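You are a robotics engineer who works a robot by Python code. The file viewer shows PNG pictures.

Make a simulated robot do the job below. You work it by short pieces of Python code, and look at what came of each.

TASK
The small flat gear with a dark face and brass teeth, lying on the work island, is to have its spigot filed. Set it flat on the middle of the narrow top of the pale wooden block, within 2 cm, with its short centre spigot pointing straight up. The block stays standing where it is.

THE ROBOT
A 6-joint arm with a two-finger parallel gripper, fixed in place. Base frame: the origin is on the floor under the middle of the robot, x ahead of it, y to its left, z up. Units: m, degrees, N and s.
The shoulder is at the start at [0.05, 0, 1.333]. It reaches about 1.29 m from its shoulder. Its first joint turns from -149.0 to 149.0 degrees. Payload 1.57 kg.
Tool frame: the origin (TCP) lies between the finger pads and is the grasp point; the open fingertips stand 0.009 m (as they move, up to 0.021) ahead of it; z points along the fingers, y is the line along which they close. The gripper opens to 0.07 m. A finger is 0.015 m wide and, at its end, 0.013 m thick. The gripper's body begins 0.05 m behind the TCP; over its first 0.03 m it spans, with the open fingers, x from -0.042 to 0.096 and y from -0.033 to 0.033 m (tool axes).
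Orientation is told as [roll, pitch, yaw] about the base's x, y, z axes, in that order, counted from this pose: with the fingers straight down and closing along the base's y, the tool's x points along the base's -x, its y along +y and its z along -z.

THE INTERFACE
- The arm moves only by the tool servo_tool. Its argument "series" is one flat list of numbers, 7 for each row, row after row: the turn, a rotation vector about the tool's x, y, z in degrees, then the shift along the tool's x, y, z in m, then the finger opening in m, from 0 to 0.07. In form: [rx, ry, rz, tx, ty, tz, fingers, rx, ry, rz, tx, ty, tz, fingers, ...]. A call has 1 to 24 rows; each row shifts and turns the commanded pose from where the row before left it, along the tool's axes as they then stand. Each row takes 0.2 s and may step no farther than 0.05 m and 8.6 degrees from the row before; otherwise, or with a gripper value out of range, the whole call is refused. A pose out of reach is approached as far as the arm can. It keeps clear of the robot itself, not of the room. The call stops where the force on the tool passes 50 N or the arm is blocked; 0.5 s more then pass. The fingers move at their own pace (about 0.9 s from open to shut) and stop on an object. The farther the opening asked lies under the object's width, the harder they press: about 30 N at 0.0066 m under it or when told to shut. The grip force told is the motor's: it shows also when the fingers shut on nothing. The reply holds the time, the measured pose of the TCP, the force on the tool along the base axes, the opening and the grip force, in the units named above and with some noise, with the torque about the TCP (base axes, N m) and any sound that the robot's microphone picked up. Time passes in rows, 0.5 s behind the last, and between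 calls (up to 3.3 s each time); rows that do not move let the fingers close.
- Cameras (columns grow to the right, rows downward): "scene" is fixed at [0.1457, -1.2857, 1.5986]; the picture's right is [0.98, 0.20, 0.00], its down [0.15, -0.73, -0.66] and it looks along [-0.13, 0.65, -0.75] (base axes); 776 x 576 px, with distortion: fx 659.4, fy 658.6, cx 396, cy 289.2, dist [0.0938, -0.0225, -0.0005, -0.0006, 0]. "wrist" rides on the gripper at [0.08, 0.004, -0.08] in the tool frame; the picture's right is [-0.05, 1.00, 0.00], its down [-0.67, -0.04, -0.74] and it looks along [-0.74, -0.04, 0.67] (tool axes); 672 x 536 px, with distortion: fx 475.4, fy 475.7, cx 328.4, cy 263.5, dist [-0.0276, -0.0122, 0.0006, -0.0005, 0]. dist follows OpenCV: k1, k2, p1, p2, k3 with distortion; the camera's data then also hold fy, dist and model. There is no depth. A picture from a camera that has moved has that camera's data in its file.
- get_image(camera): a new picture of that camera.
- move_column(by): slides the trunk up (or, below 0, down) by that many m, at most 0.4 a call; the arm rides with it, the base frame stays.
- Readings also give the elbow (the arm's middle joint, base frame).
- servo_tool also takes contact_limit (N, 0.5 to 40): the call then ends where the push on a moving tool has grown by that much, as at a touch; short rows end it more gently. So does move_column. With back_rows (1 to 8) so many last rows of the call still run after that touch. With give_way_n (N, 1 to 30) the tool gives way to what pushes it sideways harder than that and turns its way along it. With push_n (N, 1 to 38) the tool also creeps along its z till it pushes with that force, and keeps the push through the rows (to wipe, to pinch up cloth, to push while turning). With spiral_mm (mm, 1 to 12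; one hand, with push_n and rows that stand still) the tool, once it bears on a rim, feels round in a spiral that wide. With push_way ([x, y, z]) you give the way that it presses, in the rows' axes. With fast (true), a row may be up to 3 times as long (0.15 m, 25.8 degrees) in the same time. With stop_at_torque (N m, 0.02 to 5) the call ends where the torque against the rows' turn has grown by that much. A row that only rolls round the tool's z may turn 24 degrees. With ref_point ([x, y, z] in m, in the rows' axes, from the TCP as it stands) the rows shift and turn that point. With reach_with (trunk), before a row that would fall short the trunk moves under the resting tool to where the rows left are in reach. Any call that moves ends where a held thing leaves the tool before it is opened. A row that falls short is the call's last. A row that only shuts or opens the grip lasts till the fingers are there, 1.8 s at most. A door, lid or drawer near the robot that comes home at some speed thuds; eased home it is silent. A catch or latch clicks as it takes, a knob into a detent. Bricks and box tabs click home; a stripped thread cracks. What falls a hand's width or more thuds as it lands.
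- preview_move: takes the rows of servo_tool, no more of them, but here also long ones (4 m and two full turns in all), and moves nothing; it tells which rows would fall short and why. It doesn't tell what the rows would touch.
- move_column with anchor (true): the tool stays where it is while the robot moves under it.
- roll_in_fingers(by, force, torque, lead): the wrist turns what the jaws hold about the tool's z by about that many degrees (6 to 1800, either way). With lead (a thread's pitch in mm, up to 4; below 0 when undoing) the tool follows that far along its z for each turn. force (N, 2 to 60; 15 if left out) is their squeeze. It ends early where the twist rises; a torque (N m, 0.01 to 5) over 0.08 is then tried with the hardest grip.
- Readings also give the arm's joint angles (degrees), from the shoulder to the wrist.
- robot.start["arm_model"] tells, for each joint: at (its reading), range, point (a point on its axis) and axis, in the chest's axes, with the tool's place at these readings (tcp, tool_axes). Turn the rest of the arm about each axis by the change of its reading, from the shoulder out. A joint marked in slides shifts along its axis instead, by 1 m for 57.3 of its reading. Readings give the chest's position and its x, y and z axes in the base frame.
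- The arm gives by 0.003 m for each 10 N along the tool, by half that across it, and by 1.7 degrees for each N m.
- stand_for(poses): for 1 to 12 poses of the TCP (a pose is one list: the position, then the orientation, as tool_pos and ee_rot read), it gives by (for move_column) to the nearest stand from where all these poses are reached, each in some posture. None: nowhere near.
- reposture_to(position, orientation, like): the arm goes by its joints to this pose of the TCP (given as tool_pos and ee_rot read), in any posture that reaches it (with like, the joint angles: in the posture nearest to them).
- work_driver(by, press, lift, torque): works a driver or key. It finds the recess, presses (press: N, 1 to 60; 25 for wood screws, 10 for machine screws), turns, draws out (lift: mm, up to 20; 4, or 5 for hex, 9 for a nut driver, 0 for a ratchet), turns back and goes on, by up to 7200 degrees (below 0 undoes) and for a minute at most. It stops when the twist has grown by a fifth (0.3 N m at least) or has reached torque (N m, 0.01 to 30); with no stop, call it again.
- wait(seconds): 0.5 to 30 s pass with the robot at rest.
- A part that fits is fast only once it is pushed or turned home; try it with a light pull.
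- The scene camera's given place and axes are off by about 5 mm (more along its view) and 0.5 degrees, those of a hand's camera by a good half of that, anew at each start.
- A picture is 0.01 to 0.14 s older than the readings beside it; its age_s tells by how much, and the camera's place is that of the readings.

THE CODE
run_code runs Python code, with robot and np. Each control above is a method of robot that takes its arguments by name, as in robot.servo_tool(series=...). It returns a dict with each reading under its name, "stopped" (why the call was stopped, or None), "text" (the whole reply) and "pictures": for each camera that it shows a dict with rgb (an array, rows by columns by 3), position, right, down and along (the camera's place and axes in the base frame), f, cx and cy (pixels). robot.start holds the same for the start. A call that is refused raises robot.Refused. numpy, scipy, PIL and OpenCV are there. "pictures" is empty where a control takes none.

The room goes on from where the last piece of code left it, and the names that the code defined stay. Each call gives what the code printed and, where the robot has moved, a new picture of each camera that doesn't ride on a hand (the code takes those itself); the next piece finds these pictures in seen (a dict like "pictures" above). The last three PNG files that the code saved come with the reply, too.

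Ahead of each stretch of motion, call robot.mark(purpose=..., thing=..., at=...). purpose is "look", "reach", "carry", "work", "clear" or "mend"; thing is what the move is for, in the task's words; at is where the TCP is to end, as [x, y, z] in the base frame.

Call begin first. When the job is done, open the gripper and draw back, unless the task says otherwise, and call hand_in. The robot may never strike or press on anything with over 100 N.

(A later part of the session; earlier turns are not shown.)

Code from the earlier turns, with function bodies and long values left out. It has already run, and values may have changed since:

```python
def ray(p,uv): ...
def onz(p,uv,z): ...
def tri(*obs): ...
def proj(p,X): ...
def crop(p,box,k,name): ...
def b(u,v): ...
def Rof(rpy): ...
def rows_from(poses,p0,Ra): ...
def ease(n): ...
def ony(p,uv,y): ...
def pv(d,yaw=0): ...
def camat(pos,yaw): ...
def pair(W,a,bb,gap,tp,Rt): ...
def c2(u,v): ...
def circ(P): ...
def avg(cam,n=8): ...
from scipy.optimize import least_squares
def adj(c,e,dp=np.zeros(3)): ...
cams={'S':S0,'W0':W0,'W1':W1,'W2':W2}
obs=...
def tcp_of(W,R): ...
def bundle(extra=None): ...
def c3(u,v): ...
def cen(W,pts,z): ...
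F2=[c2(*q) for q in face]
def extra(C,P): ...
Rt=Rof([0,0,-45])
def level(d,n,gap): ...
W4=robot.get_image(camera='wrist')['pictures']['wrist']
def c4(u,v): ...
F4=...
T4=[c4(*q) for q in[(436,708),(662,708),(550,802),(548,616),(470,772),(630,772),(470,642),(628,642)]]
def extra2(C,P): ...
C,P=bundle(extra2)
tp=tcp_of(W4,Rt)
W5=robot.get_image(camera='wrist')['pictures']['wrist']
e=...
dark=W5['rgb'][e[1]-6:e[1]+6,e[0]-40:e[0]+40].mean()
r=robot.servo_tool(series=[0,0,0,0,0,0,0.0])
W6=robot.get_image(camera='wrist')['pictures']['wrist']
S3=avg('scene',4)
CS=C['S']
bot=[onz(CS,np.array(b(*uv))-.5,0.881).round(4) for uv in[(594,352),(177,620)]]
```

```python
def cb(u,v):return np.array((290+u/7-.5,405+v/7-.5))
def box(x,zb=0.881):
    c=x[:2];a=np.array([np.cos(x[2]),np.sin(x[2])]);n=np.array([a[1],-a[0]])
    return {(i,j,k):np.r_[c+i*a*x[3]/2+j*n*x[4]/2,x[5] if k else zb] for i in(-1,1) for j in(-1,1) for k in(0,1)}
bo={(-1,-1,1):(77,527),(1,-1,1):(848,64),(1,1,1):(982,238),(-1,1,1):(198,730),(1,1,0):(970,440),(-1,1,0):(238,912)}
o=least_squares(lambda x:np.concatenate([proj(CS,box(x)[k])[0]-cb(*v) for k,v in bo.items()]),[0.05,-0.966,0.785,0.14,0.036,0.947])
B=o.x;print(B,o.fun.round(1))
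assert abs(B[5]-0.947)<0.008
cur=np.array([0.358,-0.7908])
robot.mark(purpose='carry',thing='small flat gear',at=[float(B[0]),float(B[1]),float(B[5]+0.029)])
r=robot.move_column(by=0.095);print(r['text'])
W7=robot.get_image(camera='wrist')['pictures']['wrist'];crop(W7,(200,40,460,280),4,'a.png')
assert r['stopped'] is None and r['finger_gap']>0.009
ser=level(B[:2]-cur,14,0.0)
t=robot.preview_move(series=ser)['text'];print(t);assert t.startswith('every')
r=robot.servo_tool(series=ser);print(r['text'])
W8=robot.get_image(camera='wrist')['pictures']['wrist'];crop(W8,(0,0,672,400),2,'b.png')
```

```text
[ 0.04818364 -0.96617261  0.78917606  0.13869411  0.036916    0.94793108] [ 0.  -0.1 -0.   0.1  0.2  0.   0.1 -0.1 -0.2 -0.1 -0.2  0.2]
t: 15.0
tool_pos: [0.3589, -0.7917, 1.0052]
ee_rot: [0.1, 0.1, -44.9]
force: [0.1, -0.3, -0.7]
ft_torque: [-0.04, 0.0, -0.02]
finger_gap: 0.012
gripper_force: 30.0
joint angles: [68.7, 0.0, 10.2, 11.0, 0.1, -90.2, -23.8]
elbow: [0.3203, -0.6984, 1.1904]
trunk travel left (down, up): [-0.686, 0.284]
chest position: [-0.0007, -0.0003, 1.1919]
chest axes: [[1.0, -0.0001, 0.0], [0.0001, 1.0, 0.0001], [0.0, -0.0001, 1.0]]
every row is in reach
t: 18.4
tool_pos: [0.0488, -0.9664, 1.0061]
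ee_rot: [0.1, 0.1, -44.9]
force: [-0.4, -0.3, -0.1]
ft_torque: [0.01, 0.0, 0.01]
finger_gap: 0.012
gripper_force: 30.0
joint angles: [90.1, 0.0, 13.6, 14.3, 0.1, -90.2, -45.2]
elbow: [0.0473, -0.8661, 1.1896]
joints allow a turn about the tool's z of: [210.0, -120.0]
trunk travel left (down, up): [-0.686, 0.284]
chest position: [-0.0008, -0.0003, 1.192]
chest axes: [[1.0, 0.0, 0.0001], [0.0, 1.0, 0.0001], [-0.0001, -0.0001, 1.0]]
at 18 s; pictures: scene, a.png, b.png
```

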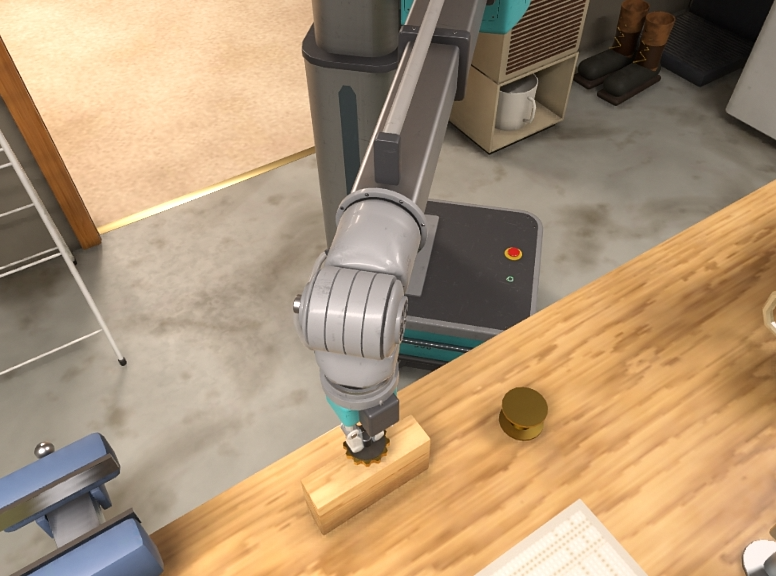

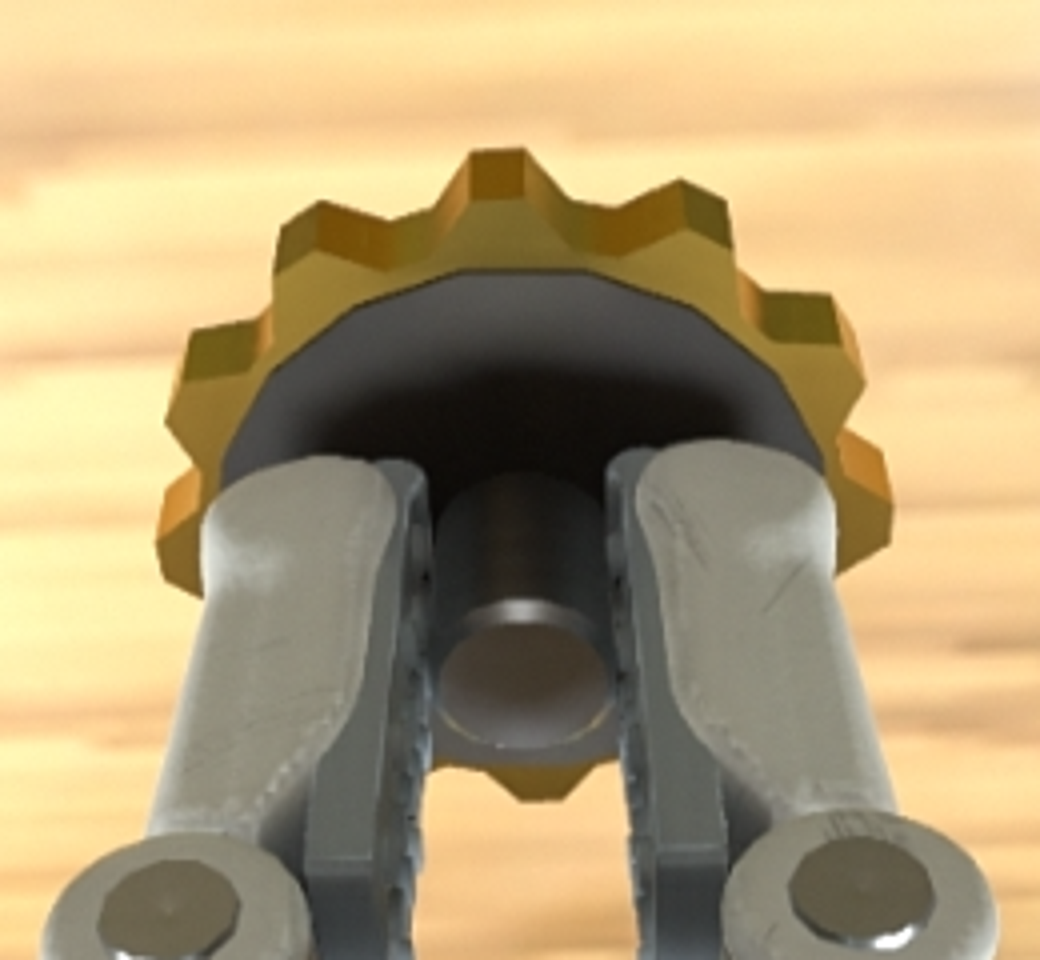

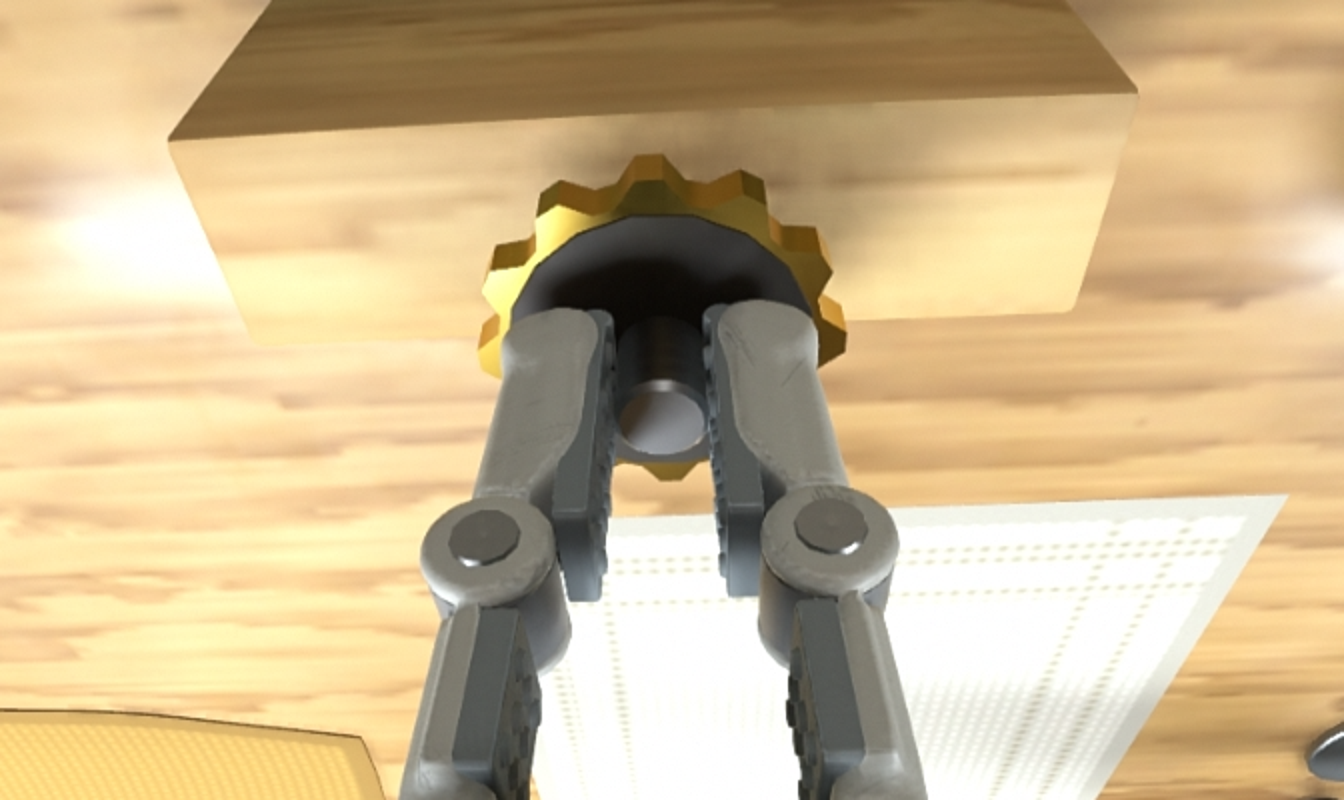

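```python
ew=np.array([-0.0013,0.0004,-0.001,-0.0012,0.0005,0.004])
Wc=adj(W8,ew);tp=tcp_of(W8,Rt);print(tp)
uvs=[(168,141),(1139,92),(1074,311),(256,346)]
for z in(0.944,0.946,0.948,0.95):
    q=np.array([onz(Wc,np.array(u)/2-.5,z) for u in uvs]);print(z,q.mean(0).round(4),np.linalg.norm(q-np.roll(q,-1,0),axis=1).round(4))
print('gear face centre',tp+Rt@np.array([-0.0008,-0.0005,0.0423-0.019]))
```

```text
[ 0.04874012 -0.96339697  1.006     ]
0.944 [ 0.0516 -0.9691  0.944 ] [0.146 0.039 0.147 0.039]
0.946 [ 0.0508 -0.9682  0.946 ] [0.1439 0.0384 0.1449 0.0384]
0.948 [ 0.05   -0.9673  0.948 ] [0.1418 0.0378 0.1428 0.0378]
0.95 [ 0.0492 -0.9664  0.95  ] [0.1397 0.0373 0.1407 0.0373]
gear face centre [ 0.04895225 -0.96431621  0.9827    ]
at 18 s; pictures: none, as the robot has not moved
```

```python
r=robot.move_column(by=-0.0285,contact_limit=3);print(r['text'])
W9=robot.get_image(camera='wrist')['pictures']['wrist'];crop(W9,(0,0,672,400),2,'b.png')
```

```text
t: 20.7
tool_pos: [0.0492, -0.9644, 0.9797]
ee_rot: [0.0, 0.0, -44.9]
force: [0.2, 0.3, 2.9]
ft_torque: [-0.05, 0.0, -0.01]
finger_gap: 0.012
gripper_force: 29.6
joint angles: [90.1, 0.0, 13.6, 14.3, 0.1, -90.1, -45.2]
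elbow: [0.0488, -0.8638, 1.1675]
trunk travel left (down, up): [-0.661, 0.309]
chest position: [0.0004, -0.0001, 1.165]
chest axes: [[1.0, 0.0, 0.0001], [0.0, 1.0, -0.0002], [-0.0001, 0.0002, 1.0]]
stopped: the force on the tool changed by as much as was asked; the commanded pose is now the measured one
at 21 s; pictures: scene, b.png
```

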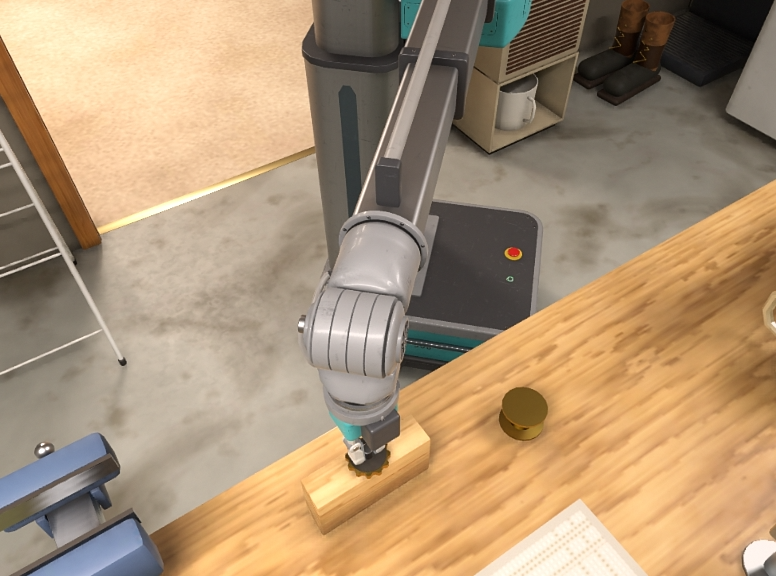

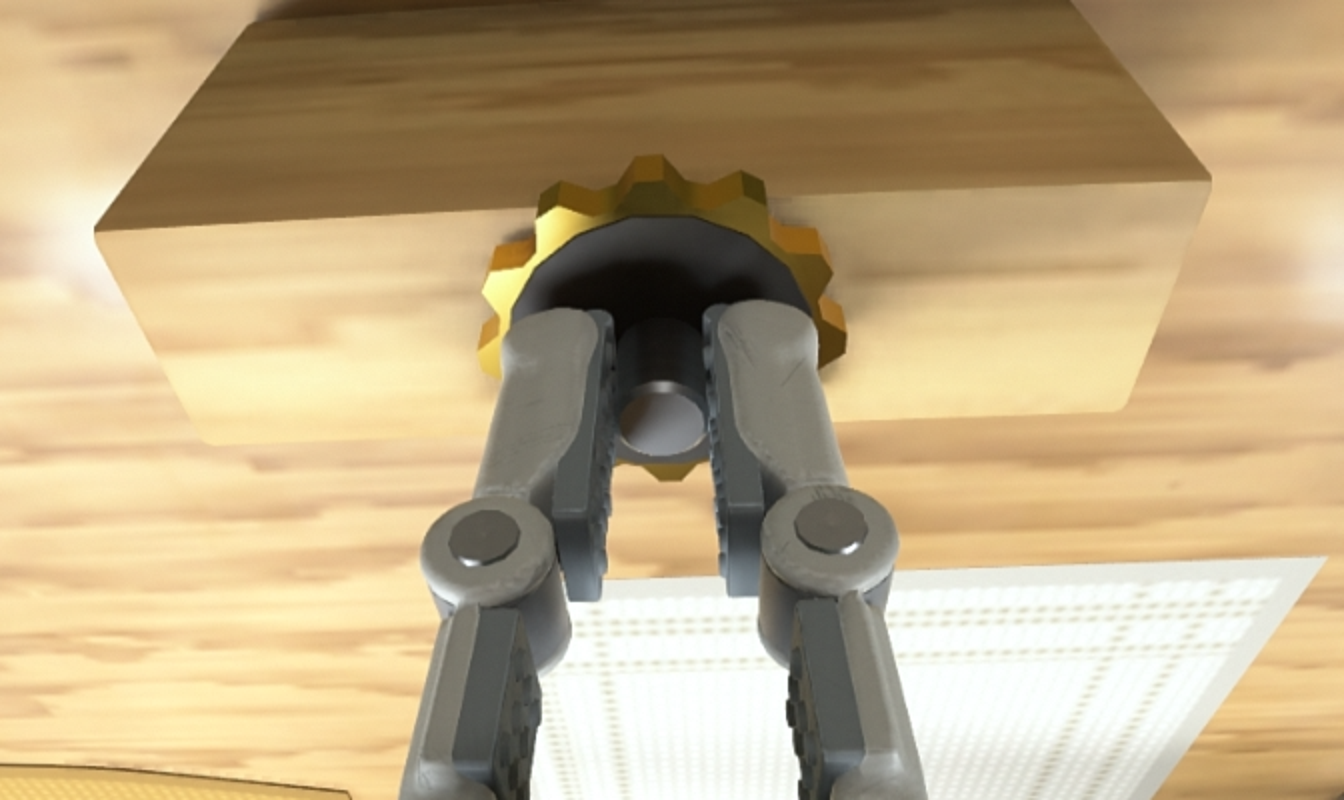

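```python
robot.mark(purpose='clear',thing='small flat gear',at=[0.049,-0.965,1.10])
r=robot.servo_tool(series=[0,0,0,0,0,0,0.05]);print(r['text'])
assert r['finger_gap']>0.04
r=robot.move_column(by=0.12);print(r['text'])
W10=robot.get_image(camera='wrist')['pictures']['wrist'];crop(W10,(100,0,560,200),3,'a.png')
S4=robot.get_image(camera='scene')['pictures']['scene'];crop(S4,(290,405,445,545),7,'b.png')
```

```text
t: 21.7
tool_pos: [0.0491, -0.9645, 0.9795]
ee_rot: [0.0, 0.0, -44.9]
force: [-0.7, -0.4, -0.2]
mean force: [0.0, -0.26, 0.79]
ft_torque: [0.02, 0.02, -0.02]
finger_gap: 0.0497
gripper_force: 0.0
joint angles: [90.1, 0.0, 13.6, 14.3, 0.1, -90.1, -45.2]
elbow: [0.05, -0.8679, 1.167]
joints allow a turn about the tool's z of: [210.0, -120.0]
trunk travel left (down, up): [-0.661, 0.309]
chest position: [0.0004, -0.0004, 1.165]
chest axes: [[1.0, 0.0, 0.0001], [0.0, 1.0, 0.0001], [-0.0001, -0.0001, 1.0]]
t: 23.4
tool_pos: [0.0489, -0.966, 1.1013]
ee_rot: [0.0, 0.0, -44.9]
force: [-0.1, -0.4, -0.3]
ft_torque: [-0.04, -0.01, -0.02]
finger_gap: 0.0497
gripper_force: 0.1
joint angles: [90.1, 0.0, 13.6, 14.3, 0.1, -90.1, -45.2]
elbow: [0.0495, -0.8676, 1.2884]
trunk travel left (down, up): [-0.781, 0.189]
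chest position: [-0.0007, 0.0004, 1.2872]
chest axes: [[1.0, 0.0, 0.0001], [0.0, 1.0, -0.0001], [-0.0001, 0.0001, 1.0]]
at 23 s; pictures: scene, a.png, b.png
```

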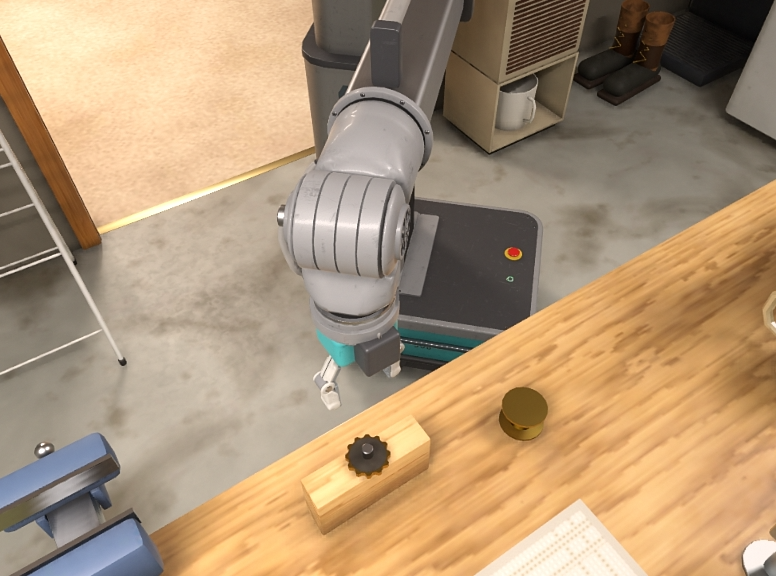

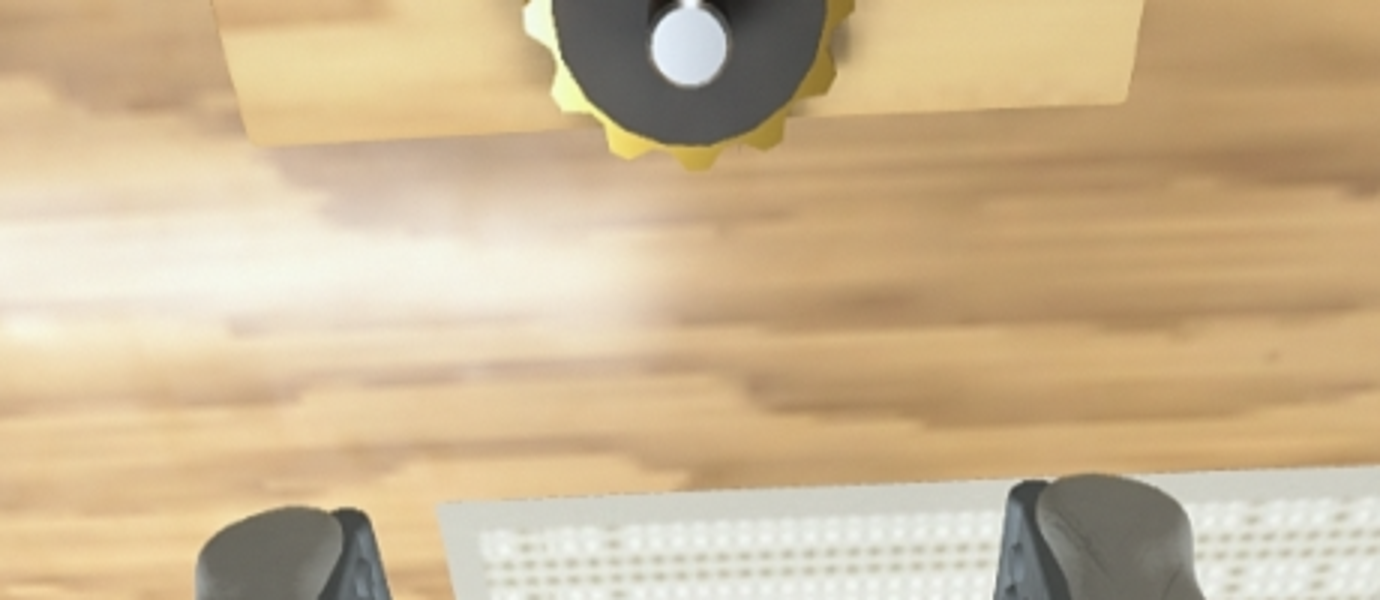

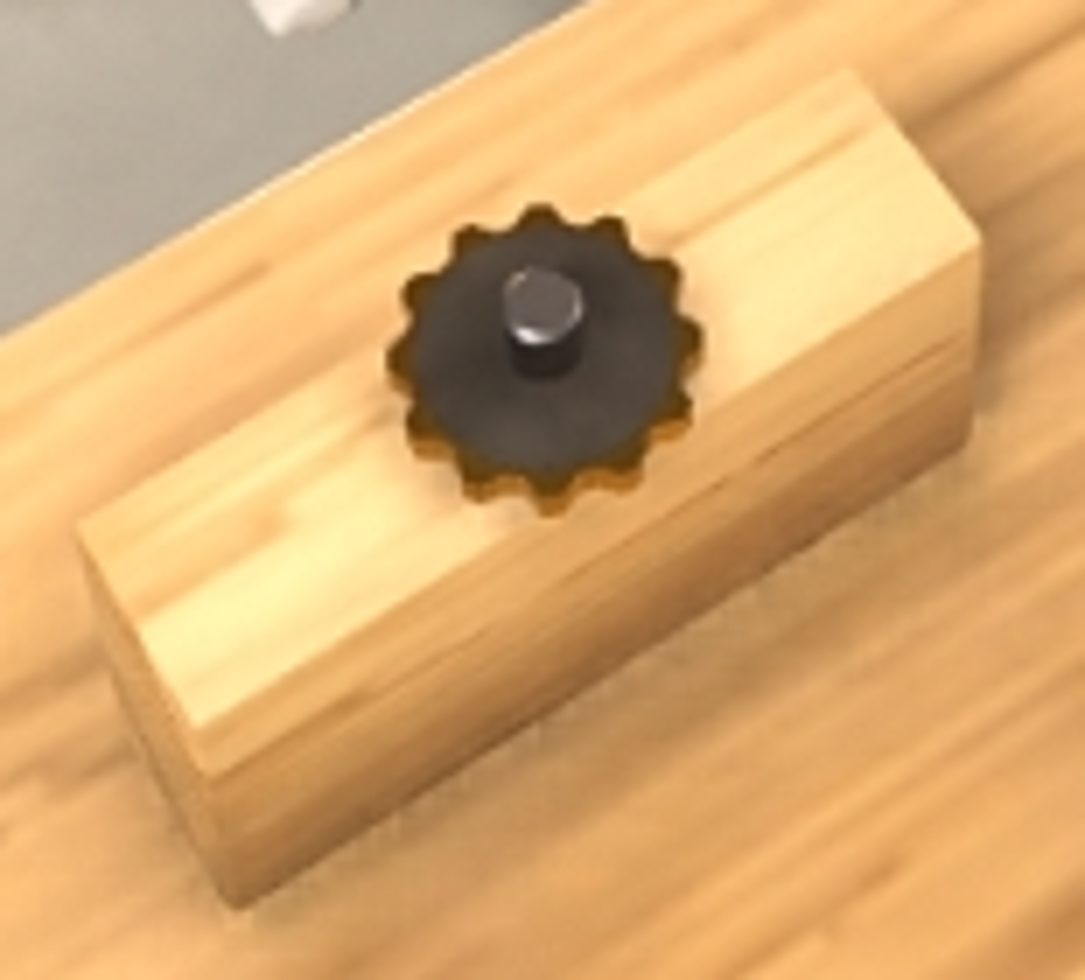

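```python
gf=onz(CS,cb(545,347),B[5]+0.007);gt=onz(CS,cb(543,305),B[5]+0.0197)
print(gf[:2]-B[:2],np.linalg.norm(gf[:2]-B[:2]),'spigot top vs face',gt[:2]-gf[:2])
S5=robot.get_image(camera='scene')['pictures']['scene'];crop(S5,(270,370,570,560),4,'b.png')
```

```text
[0.0004466  0.00156486] 0.001627340671493326 spigot top vs face [8.63959550e-05 1.87112223e-04]
at 23 s; pictures: b.png
```

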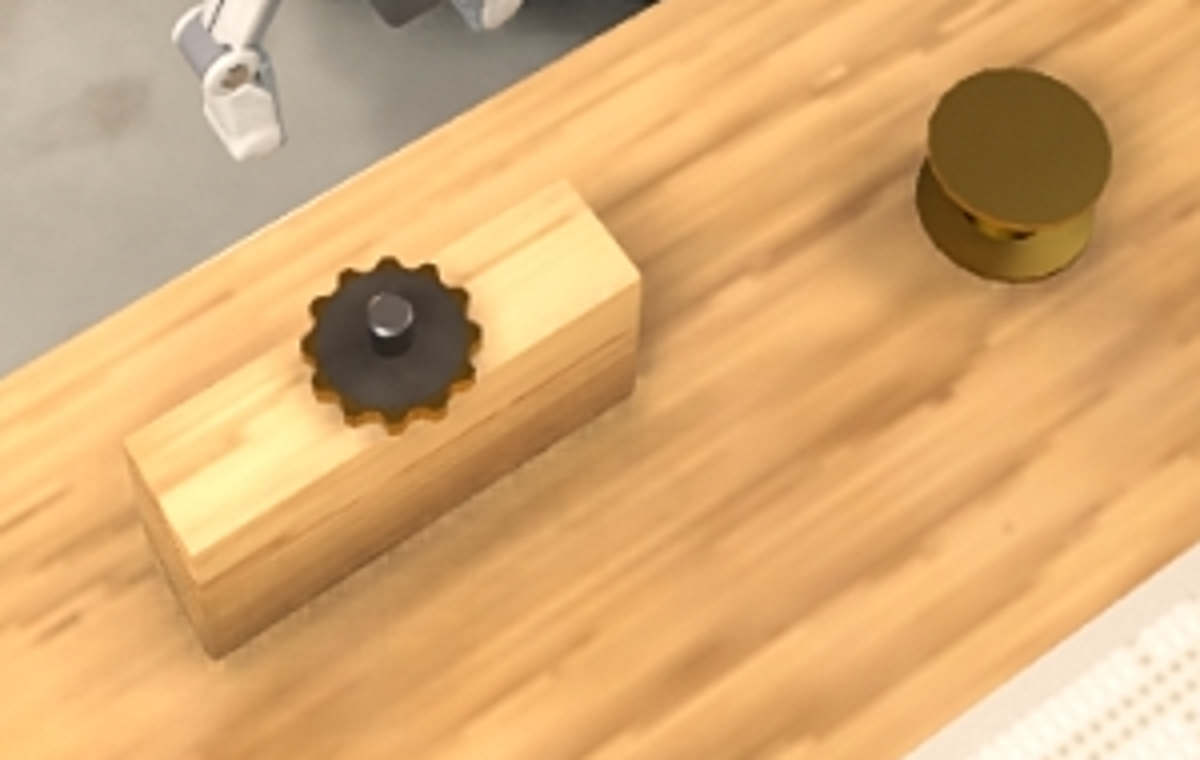

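Request:
hand_in()

```text
Handed in.
```

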